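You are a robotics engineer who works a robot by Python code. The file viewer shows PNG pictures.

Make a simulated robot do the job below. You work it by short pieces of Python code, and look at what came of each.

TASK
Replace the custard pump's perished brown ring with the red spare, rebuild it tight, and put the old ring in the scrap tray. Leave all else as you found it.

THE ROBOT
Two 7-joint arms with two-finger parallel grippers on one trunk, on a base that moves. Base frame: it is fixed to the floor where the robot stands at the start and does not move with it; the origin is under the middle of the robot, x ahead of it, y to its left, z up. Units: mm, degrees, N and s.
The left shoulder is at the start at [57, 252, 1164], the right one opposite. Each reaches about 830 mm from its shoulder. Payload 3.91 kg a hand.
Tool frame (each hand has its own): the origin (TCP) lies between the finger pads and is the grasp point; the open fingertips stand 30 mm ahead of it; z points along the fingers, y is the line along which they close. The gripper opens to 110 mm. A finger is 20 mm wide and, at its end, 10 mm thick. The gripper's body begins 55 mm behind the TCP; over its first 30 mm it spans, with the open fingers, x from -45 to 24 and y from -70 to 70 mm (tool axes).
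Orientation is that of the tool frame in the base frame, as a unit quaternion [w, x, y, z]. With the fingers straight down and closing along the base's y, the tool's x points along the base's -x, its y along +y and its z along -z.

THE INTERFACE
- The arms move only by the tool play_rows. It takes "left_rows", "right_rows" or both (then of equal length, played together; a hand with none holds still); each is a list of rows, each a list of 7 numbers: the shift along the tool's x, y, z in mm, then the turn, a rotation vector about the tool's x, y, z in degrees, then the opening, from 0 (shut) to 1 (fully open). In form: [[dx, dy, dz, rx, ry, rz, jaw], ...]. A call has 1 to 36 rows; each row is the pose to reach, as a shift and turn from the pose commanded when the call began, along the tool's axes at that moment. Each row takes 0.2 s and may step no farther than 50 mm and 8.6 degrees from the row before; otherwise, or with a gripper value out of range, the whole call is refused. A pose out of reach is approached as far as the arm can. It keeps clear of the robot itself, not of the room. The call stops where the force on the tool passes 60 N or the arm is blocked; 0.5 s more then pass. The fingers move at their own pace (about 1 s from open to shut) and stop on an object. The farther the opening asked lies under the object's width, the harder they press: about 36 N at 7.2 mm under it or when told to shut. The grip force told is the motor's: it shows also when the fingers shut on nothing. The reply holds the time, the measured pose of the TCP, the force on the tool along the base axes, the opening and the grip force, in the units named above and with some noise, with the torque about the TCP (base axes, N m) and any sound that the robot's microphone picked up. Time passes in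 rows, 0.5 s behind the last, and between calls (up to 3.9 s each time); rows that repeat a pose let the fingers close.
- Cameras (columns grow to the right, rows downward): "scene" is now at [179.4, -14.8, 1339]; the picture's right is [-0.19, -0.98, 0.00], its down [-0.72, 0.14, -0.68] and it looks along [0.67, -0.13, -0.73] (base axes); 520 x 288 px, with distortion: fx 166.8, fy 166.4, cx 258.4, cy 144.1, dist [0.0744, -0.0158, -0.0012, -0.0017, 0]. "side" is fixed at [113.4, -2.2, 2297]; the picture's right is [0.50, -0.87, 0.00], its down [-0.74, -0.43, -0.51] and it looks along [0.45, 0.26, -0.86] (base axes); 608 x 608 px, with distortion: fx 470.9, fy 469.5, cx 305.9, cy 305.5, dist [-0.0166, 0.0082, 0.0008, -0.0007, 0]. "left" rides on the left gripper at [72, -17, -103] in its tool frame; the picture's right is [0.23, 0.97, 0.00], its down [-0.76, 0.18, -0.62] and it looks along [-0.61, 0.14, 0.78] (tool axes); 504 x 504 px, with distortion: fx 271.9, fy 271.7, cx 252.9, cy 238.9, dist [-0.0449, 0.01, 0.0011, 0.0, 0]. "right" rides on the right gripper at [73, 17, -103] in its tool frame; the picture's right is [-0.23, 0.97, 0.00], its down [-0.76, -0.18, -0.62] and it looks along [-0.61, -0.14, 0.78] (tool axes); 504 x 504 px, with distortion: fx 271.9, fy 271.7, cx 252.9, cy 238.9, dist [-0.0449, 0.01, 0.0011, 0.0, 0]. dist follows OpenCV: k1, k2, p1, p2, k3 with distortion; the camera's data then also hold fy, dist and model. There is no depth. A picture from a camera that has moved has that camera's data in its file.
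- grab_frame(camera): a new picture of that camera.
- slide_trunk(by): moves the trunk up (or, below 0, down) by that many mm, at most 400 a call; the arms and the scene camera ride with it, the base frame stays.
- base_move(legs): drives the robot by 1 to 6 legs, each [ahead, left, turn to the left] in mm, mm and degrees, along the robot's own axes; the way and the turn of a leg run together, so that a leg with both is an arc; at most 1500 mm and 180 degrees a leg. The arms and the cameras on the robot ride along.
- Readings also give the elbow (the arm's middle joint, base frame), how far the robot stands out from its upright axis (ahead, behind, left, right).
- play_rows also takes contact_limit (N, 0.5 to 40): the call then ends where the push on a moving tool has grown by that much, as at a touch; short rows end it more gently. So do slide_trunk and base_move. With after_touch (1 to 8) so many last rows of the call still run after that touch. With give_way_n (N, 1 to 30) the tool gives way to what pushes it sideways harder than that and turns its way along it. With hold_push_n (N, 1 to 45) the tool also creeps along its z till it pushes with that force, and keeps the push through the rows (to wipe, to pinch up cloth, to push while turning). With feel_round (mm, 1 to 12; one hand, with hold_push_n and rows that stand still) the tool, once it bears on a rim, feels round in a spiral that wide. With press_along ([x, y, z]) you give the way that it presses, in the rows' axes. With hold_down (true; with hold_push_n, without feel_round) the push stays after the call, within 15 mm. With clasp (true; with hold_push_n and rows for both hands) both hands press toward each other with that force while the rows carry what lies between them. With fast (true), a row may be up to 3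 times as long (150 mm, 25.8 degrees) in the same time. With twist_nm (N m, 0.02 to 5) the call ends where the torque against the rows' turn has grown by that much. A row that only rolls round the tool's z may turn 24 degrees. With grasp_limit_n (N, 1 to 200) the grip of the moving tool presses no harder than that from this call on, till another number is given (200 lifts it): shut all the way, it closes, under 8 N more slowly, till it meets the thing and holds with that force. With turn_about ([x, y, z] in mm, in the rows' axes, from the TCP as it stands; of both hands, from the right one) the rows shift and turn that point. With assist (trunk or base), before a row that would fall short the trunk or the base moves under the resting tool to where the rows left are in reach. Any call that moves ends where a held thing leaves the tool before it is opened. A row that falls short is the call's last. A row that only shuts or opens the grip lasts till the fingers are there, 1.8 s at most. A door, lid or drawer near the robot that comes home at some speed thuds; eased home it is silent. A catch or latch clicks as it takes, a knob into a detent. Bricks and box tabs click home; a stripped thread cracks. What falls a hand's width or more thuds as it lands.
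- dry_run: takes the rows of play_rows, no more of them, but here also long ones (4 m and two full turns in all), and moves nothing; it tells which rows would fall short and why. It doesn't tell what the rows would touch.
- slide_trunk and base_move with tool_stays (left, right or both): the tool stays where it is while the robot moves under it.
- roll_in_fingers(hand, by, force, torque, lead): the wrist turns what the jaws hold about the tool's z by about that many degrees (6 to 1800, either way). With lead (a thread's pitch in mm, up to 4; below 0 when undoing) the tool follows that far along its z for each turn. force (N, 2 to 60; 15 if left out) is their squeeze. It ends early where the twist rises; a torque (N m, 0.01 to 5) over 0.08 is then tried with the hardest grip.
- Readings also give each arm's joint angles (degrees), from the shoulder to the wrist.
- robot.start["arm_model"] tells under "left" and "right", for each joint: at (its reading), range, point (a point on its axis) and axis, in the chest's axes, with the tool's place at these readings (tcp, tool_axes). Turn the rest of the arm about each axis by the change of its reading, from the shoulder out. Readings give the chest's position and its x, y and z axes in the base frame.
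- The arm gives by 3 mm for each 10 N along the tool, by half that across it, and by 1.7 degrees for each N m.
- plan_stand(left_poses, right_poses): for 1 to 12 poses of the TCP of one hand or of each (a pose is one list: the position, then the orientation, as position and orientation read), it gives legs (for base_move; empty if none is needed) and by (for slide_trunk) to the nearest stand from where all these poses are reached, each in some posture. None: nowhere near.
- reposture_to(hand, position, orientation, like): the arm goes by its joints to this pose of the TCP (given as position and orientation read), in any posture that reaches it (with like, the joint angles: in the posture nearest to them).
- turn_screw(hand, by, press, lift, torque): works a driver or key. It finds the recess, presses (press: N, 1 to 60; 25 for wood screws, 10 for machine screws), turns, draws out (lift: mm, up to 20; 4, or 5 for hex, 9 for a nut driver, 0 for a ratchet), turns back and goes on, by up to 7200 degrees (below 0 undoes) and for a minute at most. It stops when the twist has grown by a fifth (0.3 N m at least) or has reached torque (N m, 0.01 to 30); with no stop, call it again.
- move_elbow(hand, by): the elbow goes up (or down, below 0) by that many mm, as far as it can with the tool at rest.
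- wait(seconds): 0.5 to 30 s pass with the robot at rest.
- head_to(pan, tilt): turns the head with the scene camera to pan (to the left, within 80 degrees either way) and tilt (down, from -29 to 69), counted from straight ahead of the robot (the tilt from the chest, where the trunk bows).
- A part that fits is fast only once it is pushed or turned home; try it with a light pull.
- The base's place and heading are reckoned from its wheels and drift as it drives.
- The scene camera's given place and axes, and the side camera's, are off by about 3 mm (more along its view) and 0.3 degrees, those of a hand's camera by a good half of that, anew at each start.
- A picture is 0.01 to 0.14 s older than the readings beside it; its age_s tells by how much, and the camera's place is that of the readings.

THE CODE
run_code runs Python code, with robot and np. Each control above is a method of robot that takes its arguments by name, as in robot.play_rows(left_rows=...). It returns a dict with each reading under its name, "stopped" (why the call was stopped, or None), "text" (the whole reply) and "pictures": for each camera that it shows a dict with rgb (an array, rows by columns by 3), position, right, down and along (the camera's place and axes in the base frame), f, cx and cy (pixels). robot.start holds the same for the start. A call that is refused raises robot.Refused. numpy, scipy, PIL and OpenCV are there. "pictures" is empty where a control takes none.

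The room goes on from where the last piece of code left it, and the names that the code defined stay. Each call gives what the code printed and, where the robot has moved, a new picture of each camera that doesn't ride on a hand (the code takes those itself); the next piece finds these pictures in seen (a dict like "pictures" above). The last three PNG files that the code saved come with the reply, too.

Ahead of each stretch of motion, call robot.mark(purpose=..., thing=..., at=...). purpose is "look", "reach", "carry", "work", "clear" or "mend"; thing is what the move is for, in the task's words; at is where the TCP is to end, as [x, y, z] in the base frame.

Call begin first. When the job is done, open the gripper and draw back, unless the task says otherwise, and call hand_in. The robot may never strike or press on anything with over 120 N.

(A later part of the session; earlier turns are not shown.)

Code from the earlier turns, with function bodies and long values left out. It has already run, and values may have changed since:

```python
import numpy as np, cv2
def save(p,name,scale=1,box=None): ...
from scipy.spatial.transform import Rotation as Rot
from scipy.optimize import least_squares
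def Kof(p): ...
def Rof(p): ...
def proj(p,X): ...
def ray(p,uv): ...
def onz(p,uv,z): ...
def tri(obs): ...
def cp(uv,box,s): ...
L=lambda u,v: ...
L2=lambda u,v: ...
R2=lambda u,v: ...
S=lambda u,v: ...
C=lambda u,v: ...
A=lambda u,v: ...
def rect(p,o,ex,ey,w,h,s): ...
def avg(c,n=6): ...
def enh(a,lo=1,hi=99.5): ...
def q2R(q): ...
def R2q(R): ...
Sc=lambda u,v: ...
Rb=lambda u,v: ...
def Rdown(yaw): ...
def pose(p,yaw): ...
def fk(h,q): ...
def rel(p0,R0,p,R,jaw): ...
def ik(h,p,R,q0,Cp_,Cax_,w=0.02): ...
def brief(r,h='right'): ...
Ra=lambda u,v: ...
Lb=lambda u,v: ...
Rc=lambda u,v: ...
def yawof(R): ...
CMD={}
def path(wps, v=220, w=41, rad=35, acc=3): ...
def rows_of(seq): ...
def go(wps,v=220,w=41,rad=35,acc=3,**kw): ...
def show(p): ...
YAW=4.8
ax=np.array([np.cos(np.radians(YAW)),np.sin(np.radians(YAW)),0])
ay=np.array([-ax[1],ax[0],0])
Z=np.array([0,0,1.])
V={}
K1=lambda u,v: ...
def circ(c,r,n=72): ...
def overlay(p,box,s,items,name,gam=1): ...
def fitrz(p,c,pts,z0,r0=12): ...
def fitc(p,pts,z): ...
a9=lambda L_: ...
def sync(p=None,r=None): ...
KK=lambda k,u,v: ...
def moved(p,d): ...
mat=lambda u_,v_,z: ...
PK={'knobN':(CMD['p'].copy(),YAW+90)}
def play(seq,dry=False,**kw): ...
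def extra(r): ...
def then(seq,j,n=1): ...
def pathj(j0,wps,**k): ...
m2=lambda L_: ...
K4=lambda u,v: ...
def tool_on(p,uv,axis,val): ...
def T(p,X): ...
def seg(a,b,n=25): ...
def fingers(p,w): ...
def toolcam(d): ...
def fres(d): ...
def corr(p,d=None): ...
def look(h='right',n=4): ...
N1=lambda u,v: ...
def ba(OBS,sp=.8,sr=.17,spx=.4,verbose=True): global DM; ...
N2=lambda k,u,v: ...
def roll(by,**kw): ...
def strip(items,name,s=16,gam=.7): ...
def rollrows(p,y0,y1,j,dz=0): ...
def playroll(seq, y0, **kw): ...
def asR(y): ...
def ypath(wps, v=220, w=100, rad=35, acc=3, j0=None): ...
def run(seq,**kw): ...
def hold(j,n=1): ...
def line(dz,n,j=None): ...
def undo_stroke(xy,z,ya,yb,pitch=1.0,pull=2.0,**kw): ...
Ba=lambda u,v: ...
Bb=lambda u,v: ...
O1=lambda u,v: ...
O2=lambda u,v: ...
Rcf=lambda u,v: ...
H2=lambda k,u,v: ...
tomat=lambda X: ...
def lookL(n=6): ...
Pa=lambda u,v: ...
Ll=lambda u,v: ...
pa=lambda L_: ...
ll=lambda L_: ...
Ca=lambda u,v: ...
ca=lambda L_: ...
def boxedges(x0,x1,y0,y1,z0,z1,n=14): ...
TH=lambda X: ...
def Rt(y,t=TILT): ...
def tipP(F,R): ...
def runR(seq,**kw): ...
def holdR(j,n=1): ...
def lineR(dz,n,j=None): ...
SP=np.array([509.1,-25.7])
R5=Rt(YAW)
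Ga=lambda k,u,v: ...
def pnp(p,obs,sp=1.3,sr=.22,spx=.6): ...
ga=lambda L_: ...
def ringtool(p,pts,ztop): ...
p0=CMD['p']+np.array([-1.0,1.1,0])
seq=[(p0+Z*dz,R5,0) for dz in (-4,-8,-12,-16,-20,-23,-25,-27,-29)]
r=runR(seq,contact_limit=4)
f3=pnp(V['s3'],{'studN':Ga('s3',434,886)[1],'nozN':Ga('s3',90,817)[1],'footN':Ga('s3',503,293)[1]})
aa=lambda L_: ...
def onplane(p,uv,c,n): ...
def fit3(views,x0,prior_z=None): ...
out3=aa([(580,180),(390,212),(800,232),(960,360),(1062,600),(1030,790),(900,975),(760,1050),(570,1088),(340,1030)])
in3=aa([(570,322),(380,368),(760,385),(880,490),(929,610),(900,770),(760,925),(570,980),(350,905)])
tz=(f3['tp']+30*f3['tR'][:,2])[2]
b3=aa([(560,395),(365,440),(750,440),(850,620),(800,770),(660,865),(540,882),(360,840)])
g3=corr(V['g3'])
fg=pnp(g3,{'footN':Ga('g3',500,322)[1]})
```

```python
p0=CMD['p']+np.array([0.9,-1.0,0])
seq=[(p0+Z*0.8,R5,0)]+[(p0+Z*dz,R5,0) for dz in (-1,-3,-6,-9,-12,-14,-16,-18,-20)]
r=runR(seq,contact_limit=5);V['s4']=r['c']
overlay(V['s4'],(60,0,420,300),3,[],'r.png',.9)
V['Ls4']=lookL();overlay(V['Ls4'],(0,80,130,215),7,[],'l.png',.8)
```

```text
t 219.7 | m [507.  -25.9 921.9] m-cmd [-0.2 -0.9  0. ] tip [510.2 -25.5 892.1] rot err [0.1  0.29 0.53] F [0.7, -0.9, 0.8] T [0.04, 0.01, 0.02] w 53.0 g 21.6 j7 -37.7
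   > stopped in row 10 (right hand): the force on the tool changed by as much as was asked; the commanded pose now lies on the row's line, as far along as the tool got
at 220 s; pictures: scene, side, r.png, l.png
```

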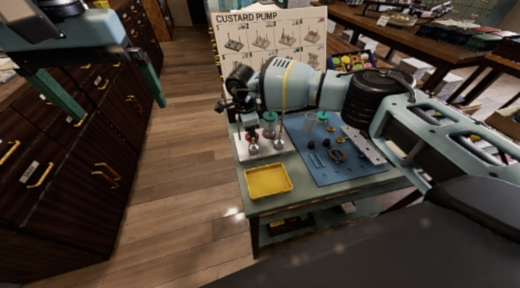

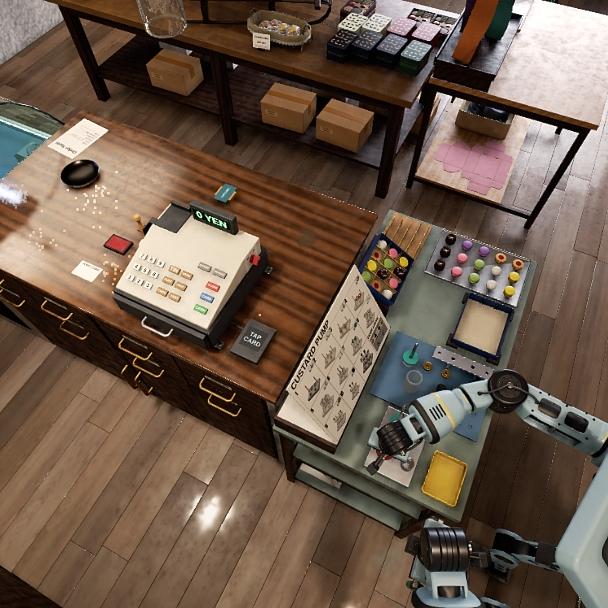

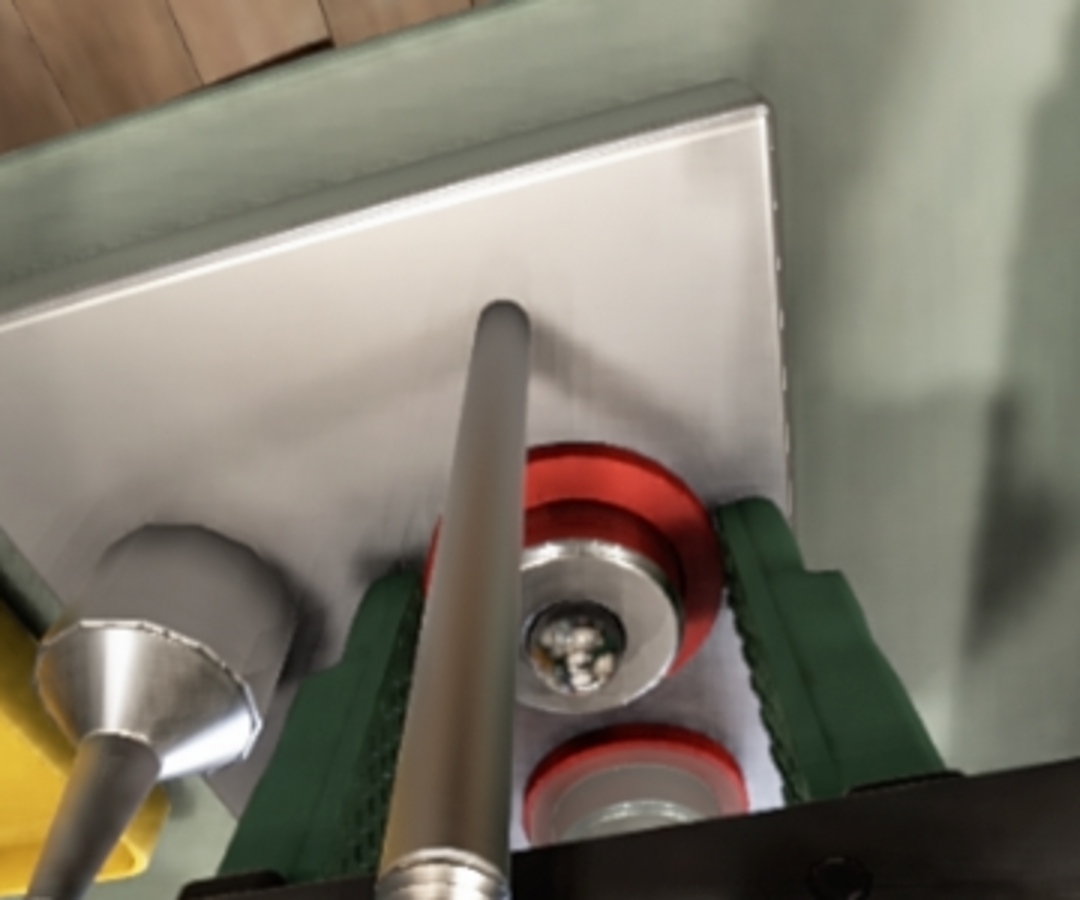

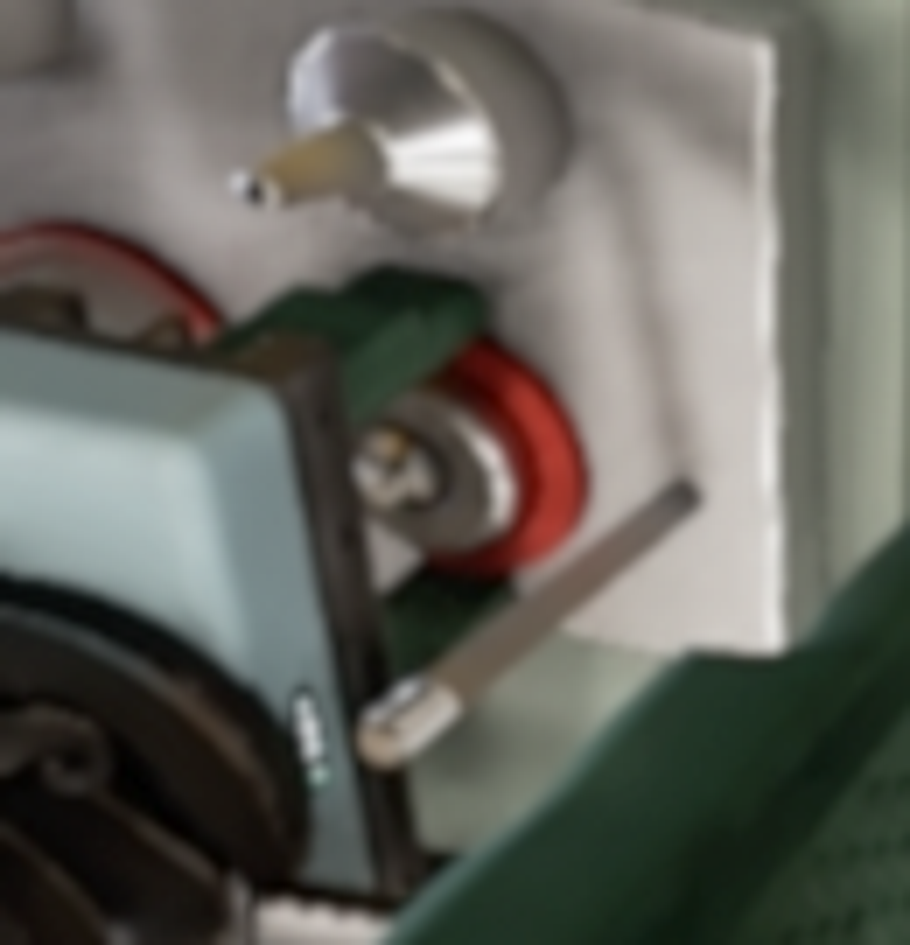

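```python
robot.mark(purpose="reach",thing="left barrel",at=list(PK['barrel'][2]))
p0=CMD['p'].copy();b=PK['barrel'][2].copy()
seq=holdR(63)+pathj(63,[([p0[0],p0[1],1096],R5,64),([600,-18,1100],Rt(YAW,-3),66),([b[0],b[1],1092],YAW,66),(b,YAW,64)],rad=26,acc=4)
r=runR(seq,grasp_limit_n=200);V['d1']=r['c']
overlay(V['d1'],(150,100,360,290),5,[],'a.png',.9);overlay(V['m7'],(150,100,360,290),5,[],'b.png',.9)
V['Ls5']=lookL();overlay(V['Ls5'],(0,80,130,215),7,[circ([*SP,894.7],27)],'l.png',.8)
```

```text
t 223.7 | m [737.   -1.5 952.1] m-cmd [-1.7  2.4 -0.8] tip [736.9  -1.6 922.1] rot err [-0.18  0.12  0.41] F [0.0, 0.4, -0.7] T [-0.03, 0.0, 0.03] w 64.5 g 0.0 j7 -60.8
at 224 s; pictures: scene, side, a.png, b.png, l.png
```

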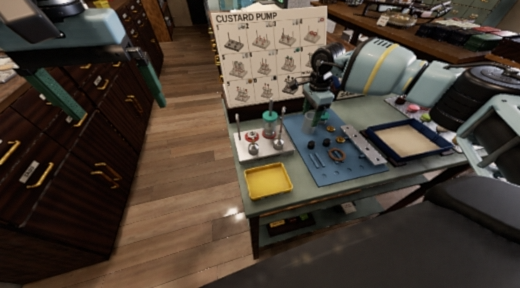

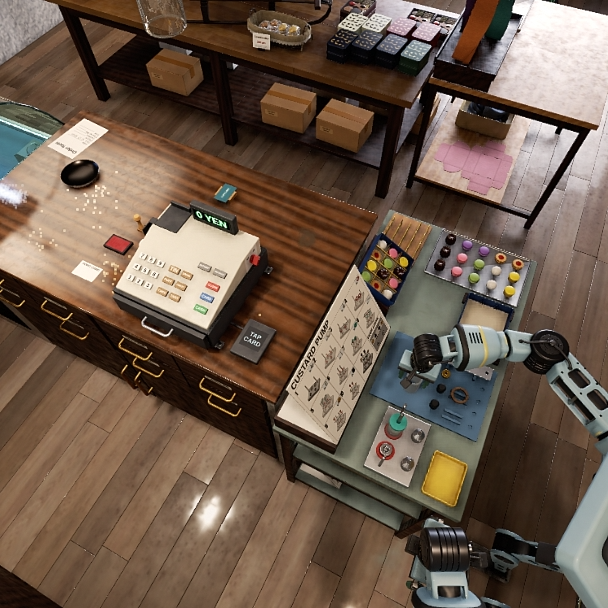

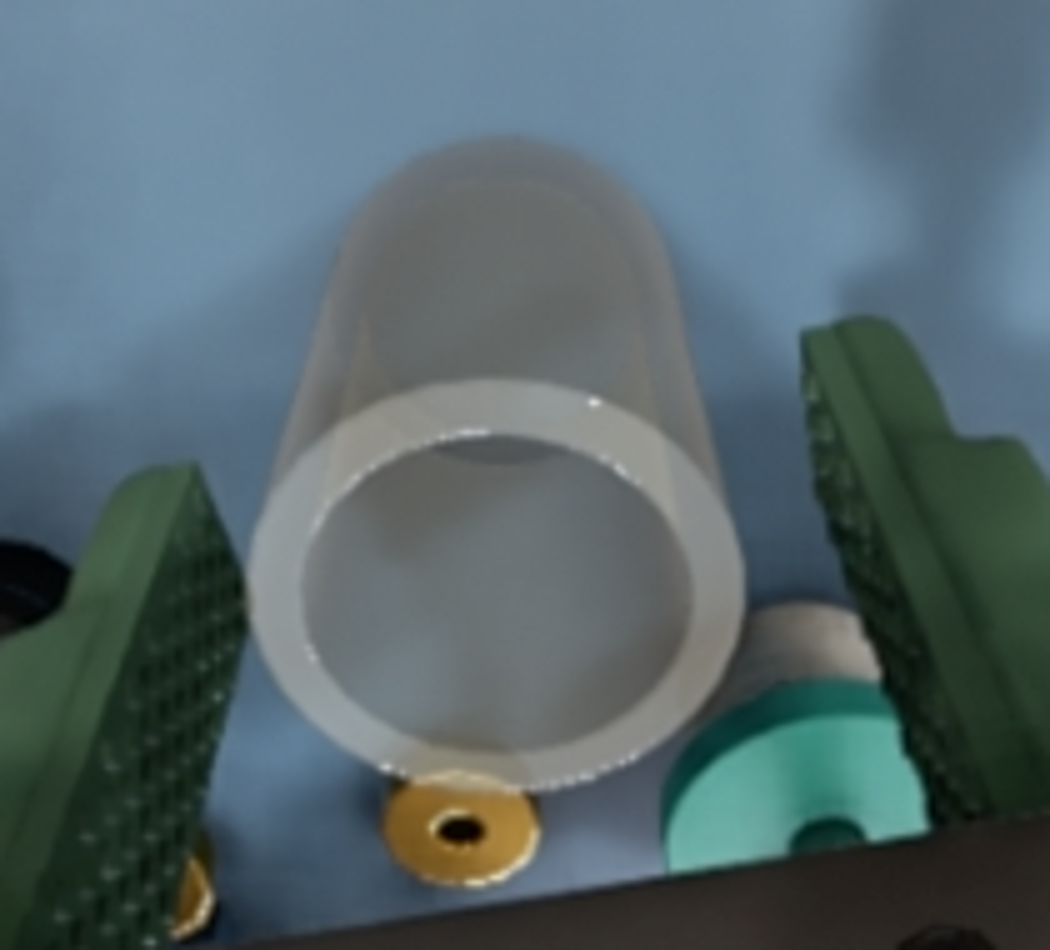

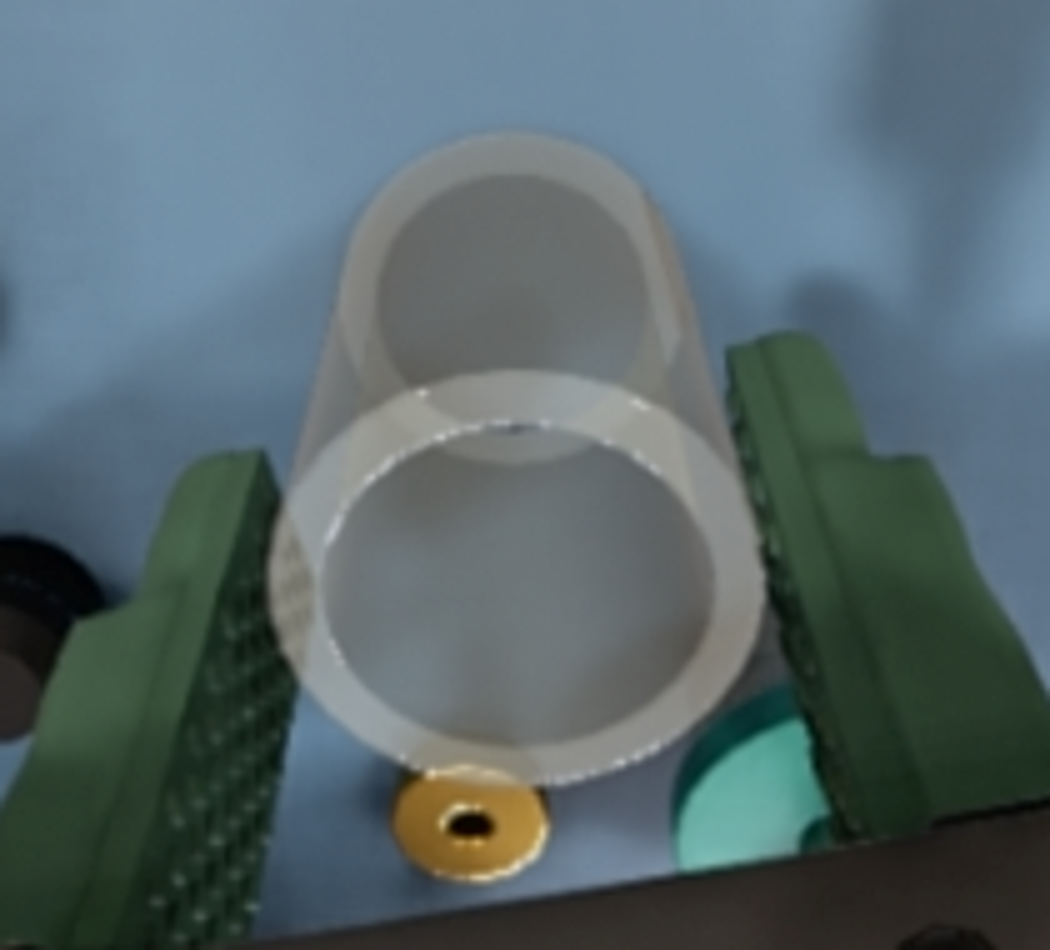

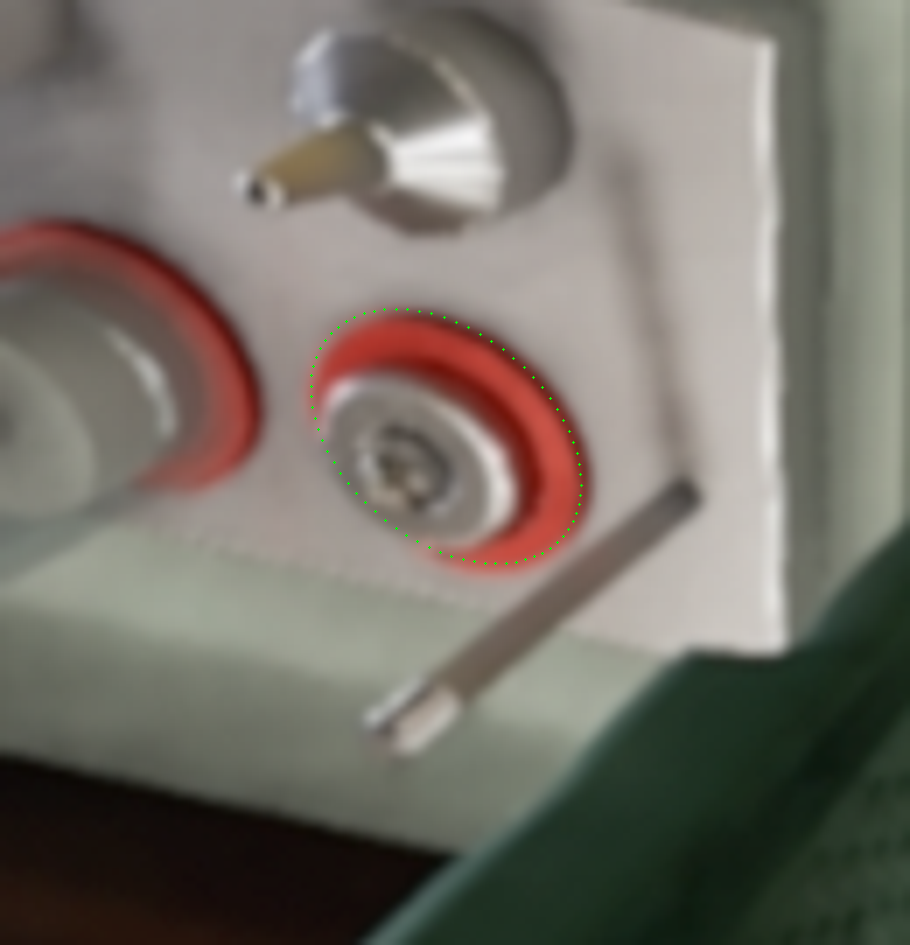

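```python
CMD['y']=YAW
p0=CMD['p']+np.array([0.3,-1.6,0])
r=run([(p0,YAW,56),(p0,YAW,0)]);V['d2']=r['c']
robot.mark(purpose="carry",thing="left barrel",at=[508.8,-25.6,982])
T0=np.array([508.6,-25.6,0])
r=run(ypath([(p0+Z*95,YAW,0),([690,34,1105],YAW,0),([540,34,1108],YAW,0),(T0+Z*1098,YAW,0),(T0+Z*1002,YAW,0)],rad=[25,40,25,22],v=200,acc=4))
V['d3']=r['c']
overlay(V['d3'],(110,20,350,280),4,[],'r.png',.9)
V['Ld3']=lookL();overlay(V['Ld3'],(0,80,130,215),7,[],'l.png',.8)
```

```text
t 224.7 | m [738.1  -4.5 951.9] m-cmd [-0.9  0.9 -1. ] yaw 5.1/4.8 tilt [-0.06 -0.02] F [0.3, -0.2, 0.2] T [0.03, -0.01, 0.01] w 49.1 g 36.0 j7 -60.4
t 228.1 | m [ 508.2  -25.8 1001.7] m-cmd [-0.4 -0.2 -0.3] yaw 5.0/4.8 tilt [-0.19 -0.08] F [-1.0, 0.4, 0.5] T [0.01, -0.05, 0.04] w 49.1 g 36.3 j7 -38.4
at 228 s; pictures: scene, side, r.png, l.png
```

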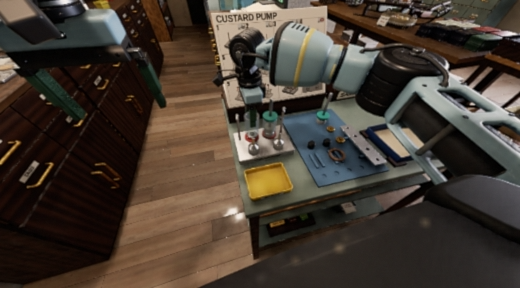

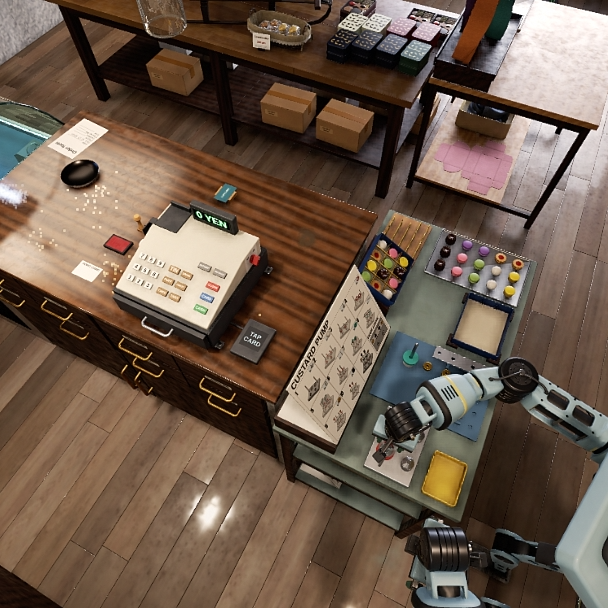

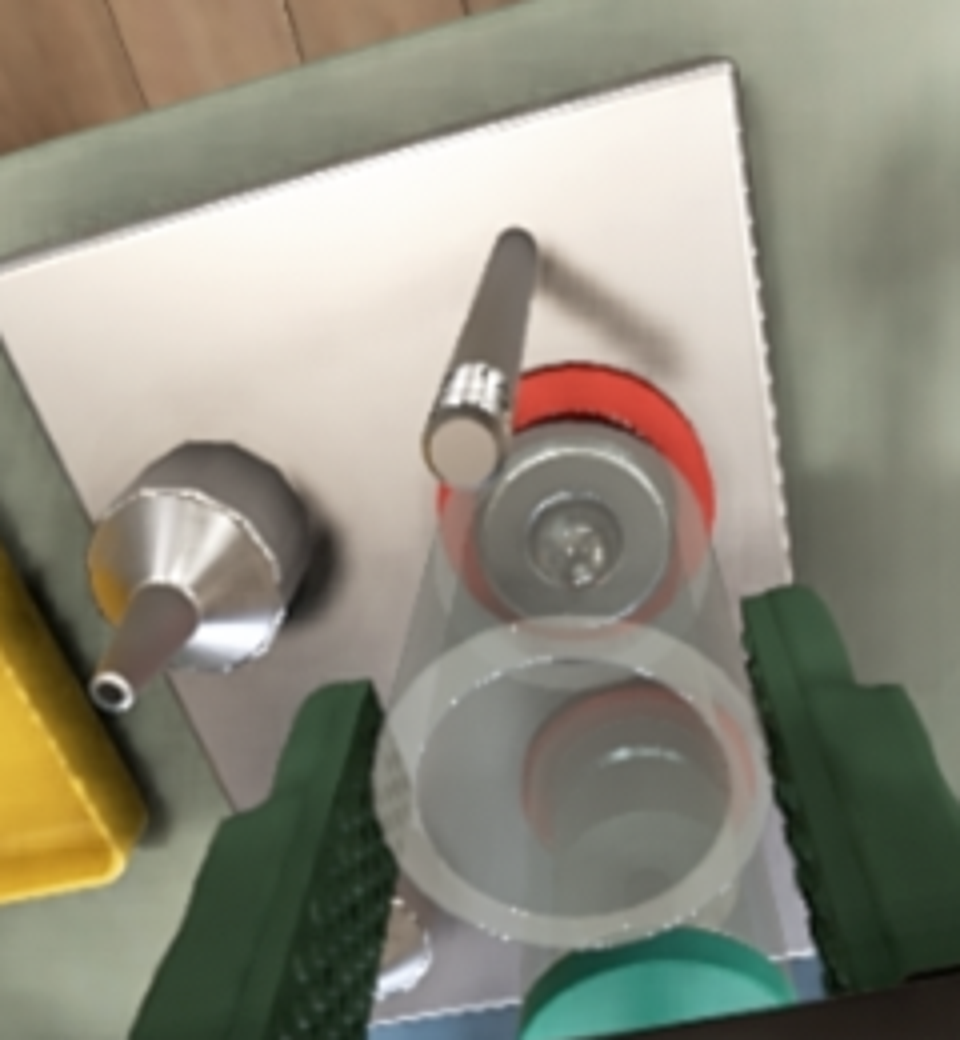

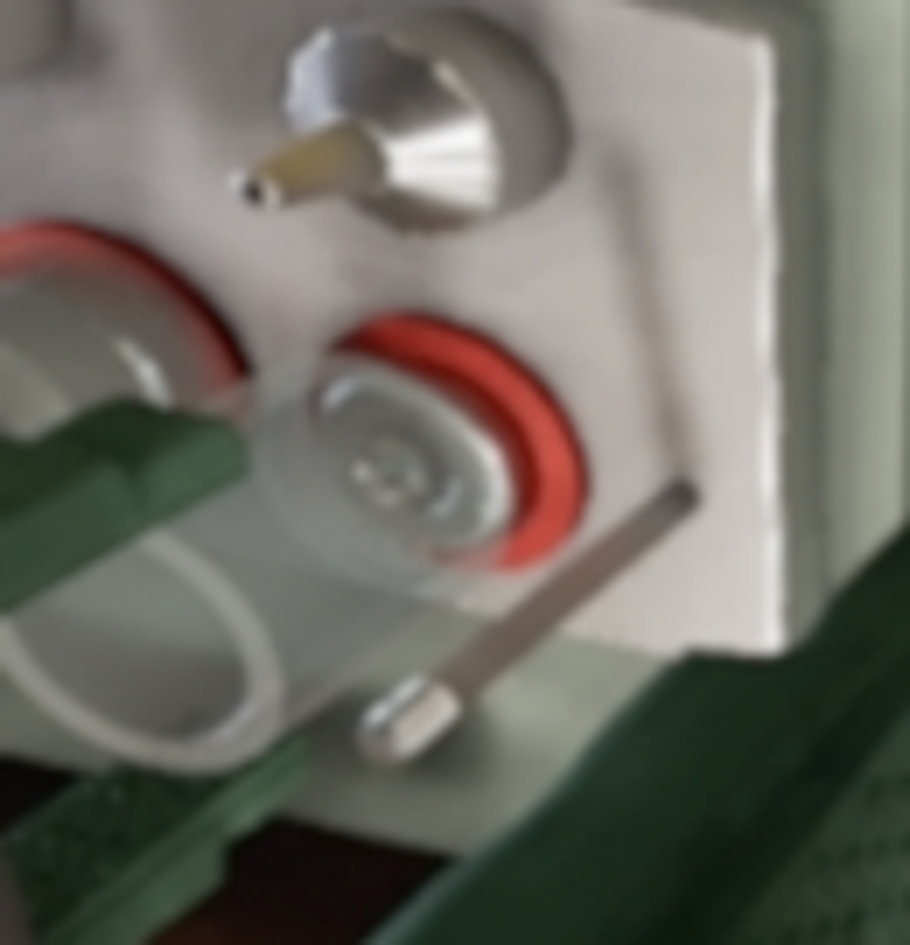

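```python
C4=lambda u,v:cp((u,v),(110,20),4)
fc2=pnp(V['c2'],{'studN':C4(434,551),'nozN':C4(62,769),'footN':C4(507,278),'bNL':C4(742,74)})
fc3=pnp(V['c3'],{'studN':C4(470,410),'nozN':C4(132,653),'footN':C4(519,232),'bNL':C4(727,52)})
fd3=pnp(V['d3'],{'studN':C4(462,451),'nozN':C4(112,692),'footN':C4(516,248),'bNL':C4(733,61)})
for f in (fc2,fc3,fd3): print('foot',(f['tp']+87*f['tR'][:,2]).round(2))
print(cv2.phaseCorrelate(V['c3']['rgb'][205:262,205:305].mean(2)[:56],V['d3']['rgb'][205:262,205:305].mean(2)[:56],cv2.createHanningWindow((100,56),cv2.CV_64F)))
strip([(V['c2'],(205,100,305,260)),(V['d3'],(205,100,305,260))],'a.png',7,.9)
```

```text
pnp shift [-0.75 -0.85  0.89  0.08  0.    0.02] res [-0.4 -0.1  0.   0.5 -0.1 -0.7  0.4  0.4] TCP [506.7 -25.9 980.9] minus cmd [ -1.9  -0.3 -21.1] tip [506.6 -25.9 950.9]
pnp shift [ 0.06 -0.67 -0.42 -0.06 -0.07  0.07] res [-0.1 -0.2  0.3  0.3 -0.2 -0.3 -0.2  0.3] TCP [ 508.7  -26.7 1011.1] minus cmd [ 0.1 -1.1  9.1] tip [508.8 -26.8 981.1]
pnp shift [-0.19 -0.74 -1.19 -0.03 -0.05 -0.  ] res [-0.1 -0.   0.2 -0.2 -0.  -0.2 -0.3  0.4] TCP [ 507.9  -26.7 1000.8] minus cmd [-0.7 -1.1 -1.2] tip [507.9 -26.7 970.8]
foot [506.51 -26.06 893.86]
foot [508.77 -26.99 924.14]
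foot [507.73 -26.86 913.78]
((-0.026041572347075714, -0.05626668998761275), 0.8499135599905557)
at 228 s; pictures: a.png
```

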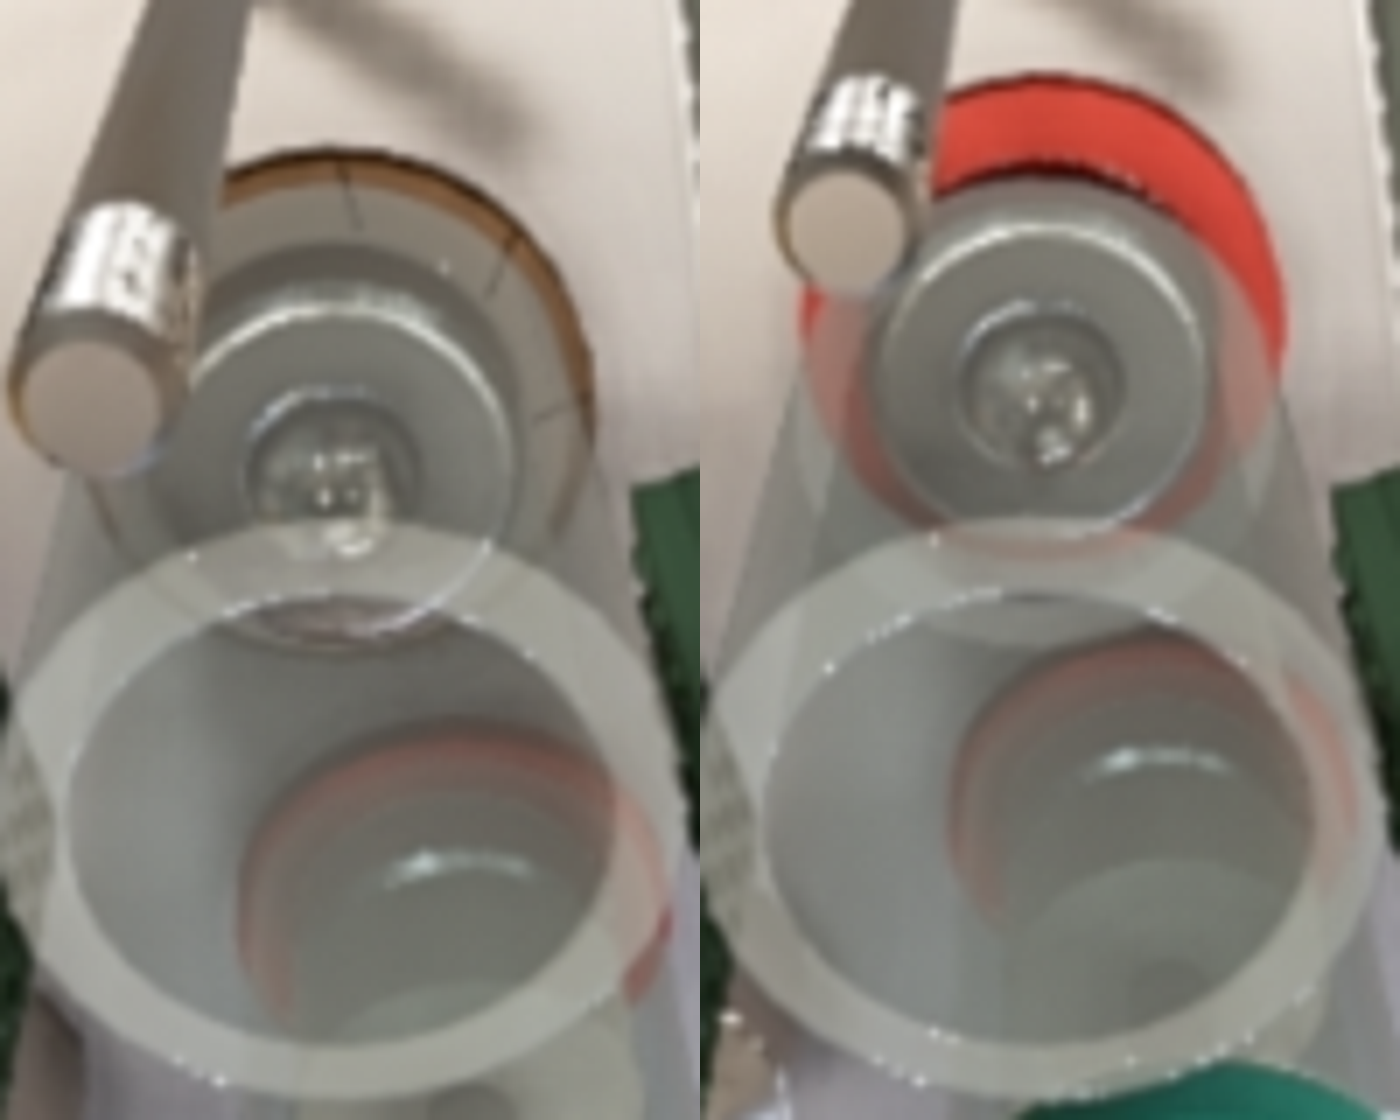

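```python
p0=CMD['p']+np.array([-0.4,0.7,0])
seq=[(p0+Z*dz,YAW,0) for dz in (-2,-5,-8,-11,-14,-17,-20,-22,-24)]
r=run(seq,contact_limit=6);V['d4']=r['c']
overlay(V['d4'],(110,20,350,280),4,[],'r.png',.9)
V['Ld4']=lookL();overlay(V['Ld4'],(0,80,130,215),7,[],'l.png',.8)
```

```text
t 230.2 | m [507.6 -25.2 980.3] m-cmd [-0.6 -0.3  2.3] yaw 5.1/4.8 tilt [-0.19 -0.01] F [-1.3, 0.1, 3.7] T [-0.04, 0.03, 0.03] w 49.1 g 35.6 j7 -38.5
at 230 s; pictures: scene, side, r.png, l.png
```

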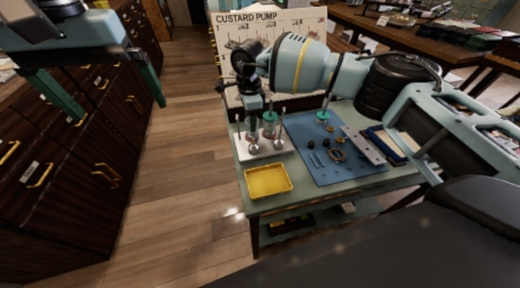

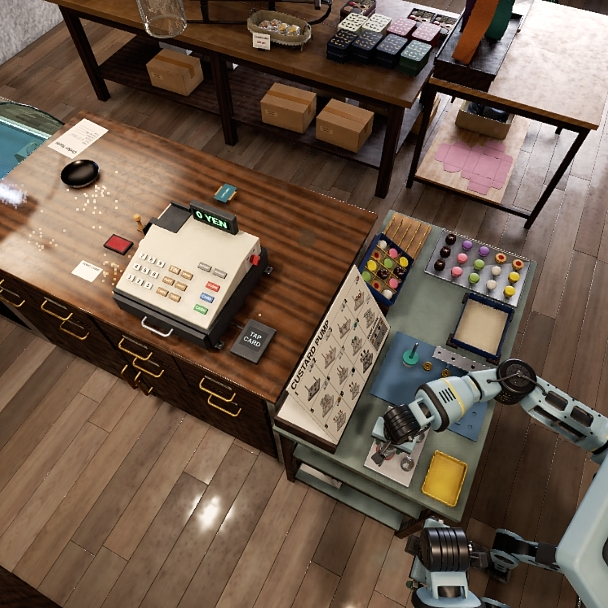

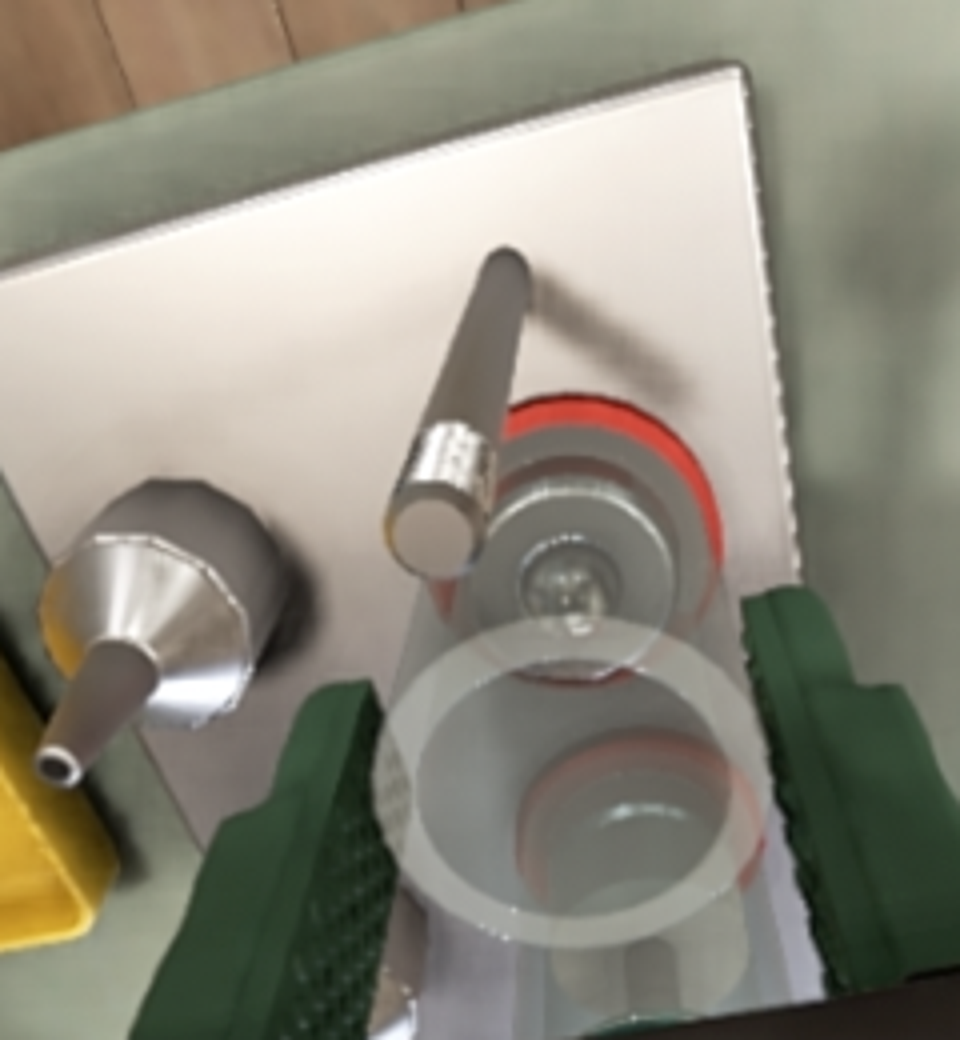

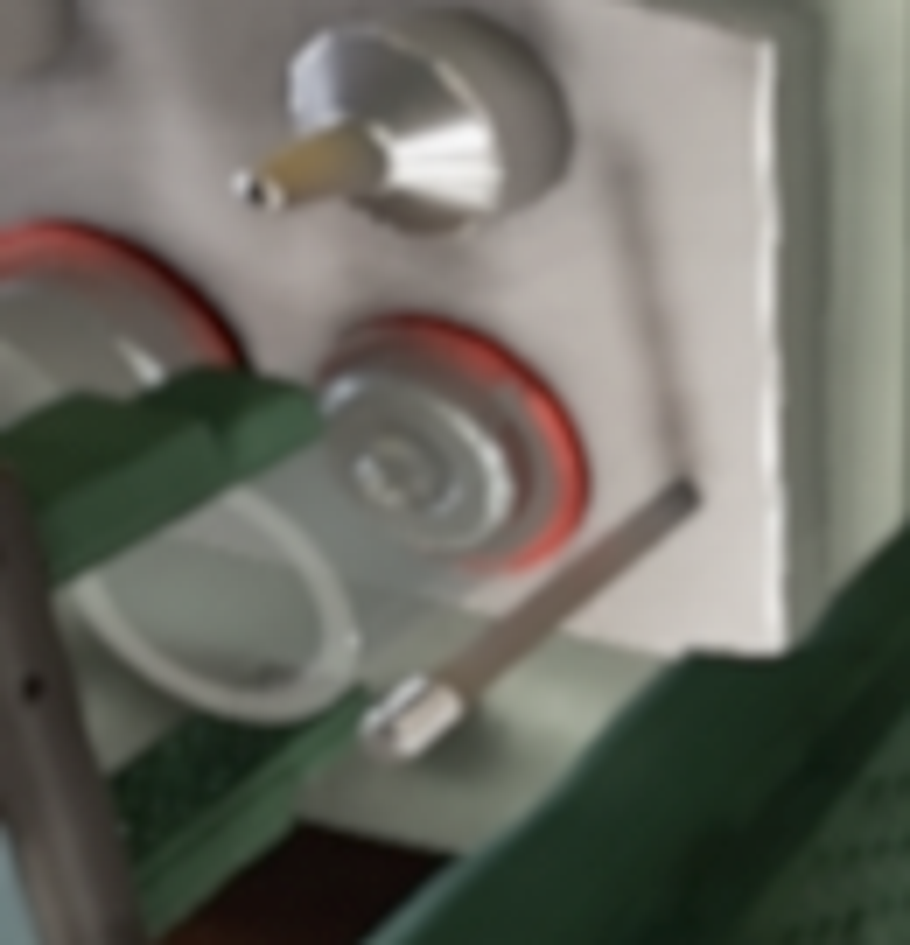

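```python
b=PK['piston'][2].copy();p0=CMD['p'].copy()
robot.mark(purpose="reach",thing="left piston with its cap",at=list(b))
seq=[(p0+Z*1.5,YAW,62)]+ypath([([p0[0],p0[1],1094],YAW,60),([640,-2,1098],YAW,44),([b[0],b[1],1090],YAW,30),(b,YAW,28)],j0=62,rad=[22,40,30],acc=3)
r=run(seq);V['e1']=r['c']
strip([(V['m6'],(205,100,305,260)),(V['e1'],(205,100,305,260))],'a.png',7,.9)
V['Le1']=lookL();overlay(V['Le1'],(0,80,130,215),7,[circ([508.7,-25.4,973],24.3),circ([508.7,-25.4,973],19.2)],'l.png',.8)
```

```text
t 233.8 | m [811.9  36.7 991.1] m-cmd [-1.8  2.1 -3.5] yaw 5.3/4.8 tilt [-0.06 -0.14] F [0.0, -0.8, 0.8] T [-0.01, -0.02, 0.0] w 28.3 g 0.0 j7 -78.0
at 234 s; pictures: scene, side, a.png, l.png
```

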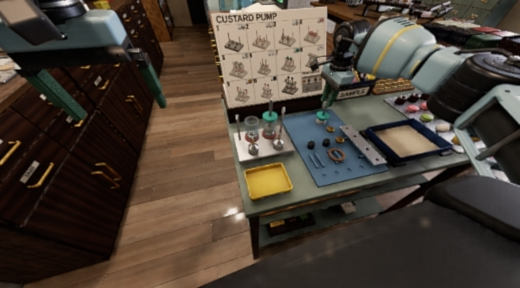

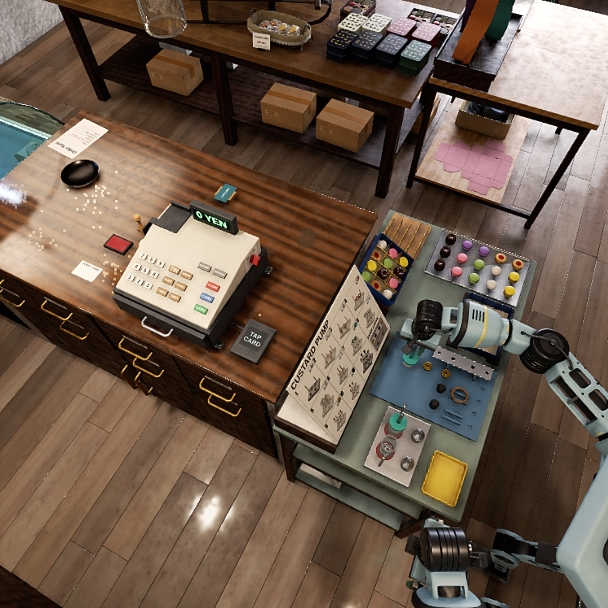

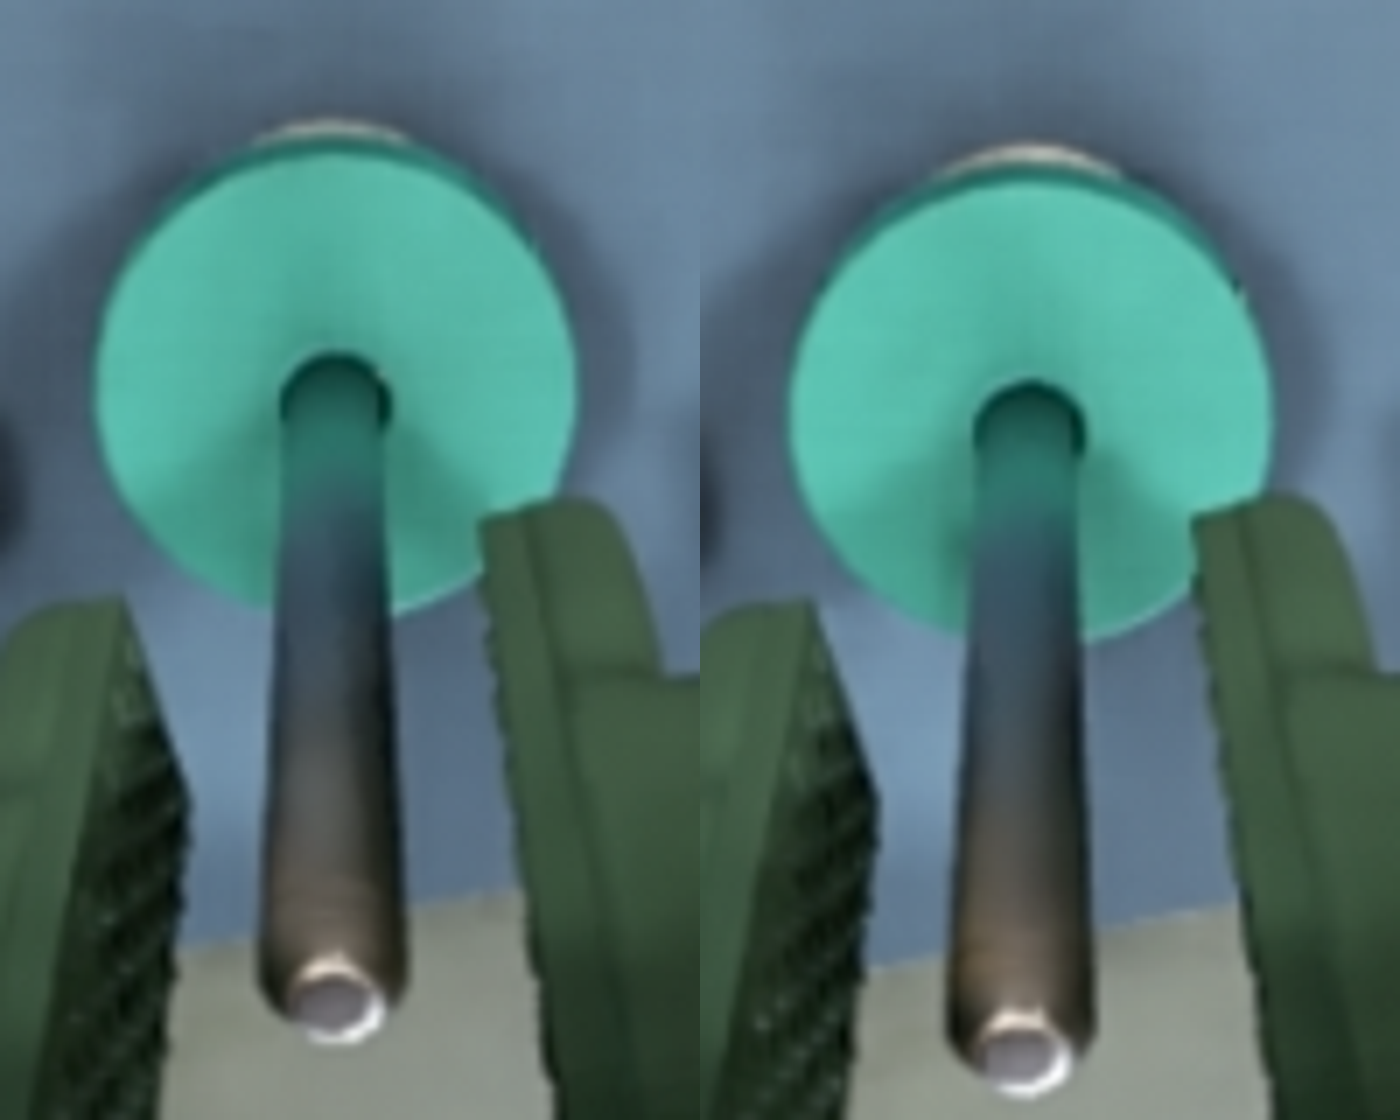

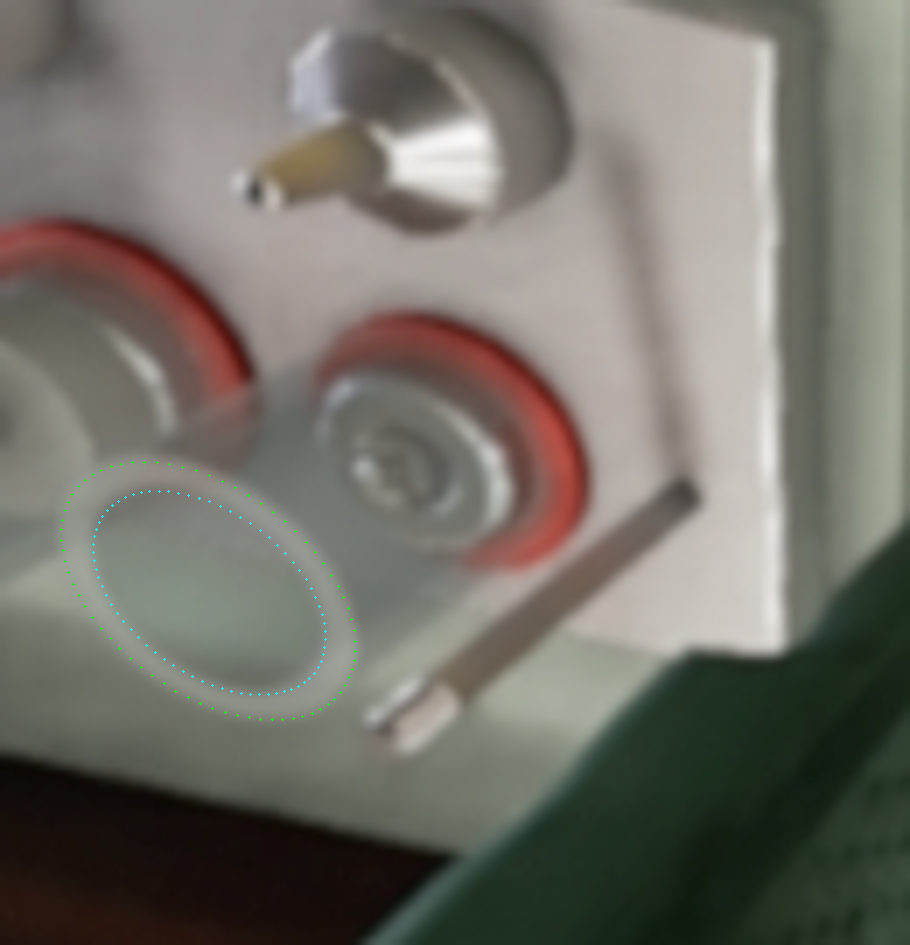

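```python
p0=CMD['p']+np.array([1.4,-0.6,2.3])
r=run([(p0,YAW,18),(p0,YAW,0)]);V['e2']=r['c']
robot.mark(purpose="carry",thing="left piston with its cap",at=[508.8,-25.4,1035])
T0=np.array([509.0,-25.0,0])
r=run(ypath([(p0+Z*70,YAW,0),([760,36,1132],YAW,0),([545,32,1146],YAW,0),(T0+Z*1140,YAW,0),(T0+Z*1110,YAW,0)],rad=[25,50,25,14],v=180,acc=4))
V['e3']=r['c']
overlay(V['e3'],(140,30,330,270),5,[],'r.png',.9)
V['Le3']=lookL();strip([(V['Lp4'],(0,130,70,215)),(V['Le3'],(0,130,70,215))],'l.png',10,.8)
strip([(V['m5'],(205,100,305,260)),(V['e3'],(205,100,305,260))],'a.png',7,.9)
```

```text
t 234.5 | m [814.   36.3 993.1] m-cmd [-1.1  2.3 -3.8] yaw 5.2/4.8 tilt [-0.1  -0.19] F [0.0, -0.1, -0.4] T [-0.03, 0.02, 0.0] w 8.9 g 35.8 j7 -78.2
t 238.2 | m [ 511.   -25.7 1109. ] m-cmd [ 2.  -0.7 -1. ] yaw 5.4/4.8 tilt [-0.38  0.06] F [0.8, 0.4, -1.1] T [0.0, -0.01, 0.04] w 8.9 g 35.7 j7 -40.9
at 238 s; pictures: scene, side, r.png, l.png, a.png
```

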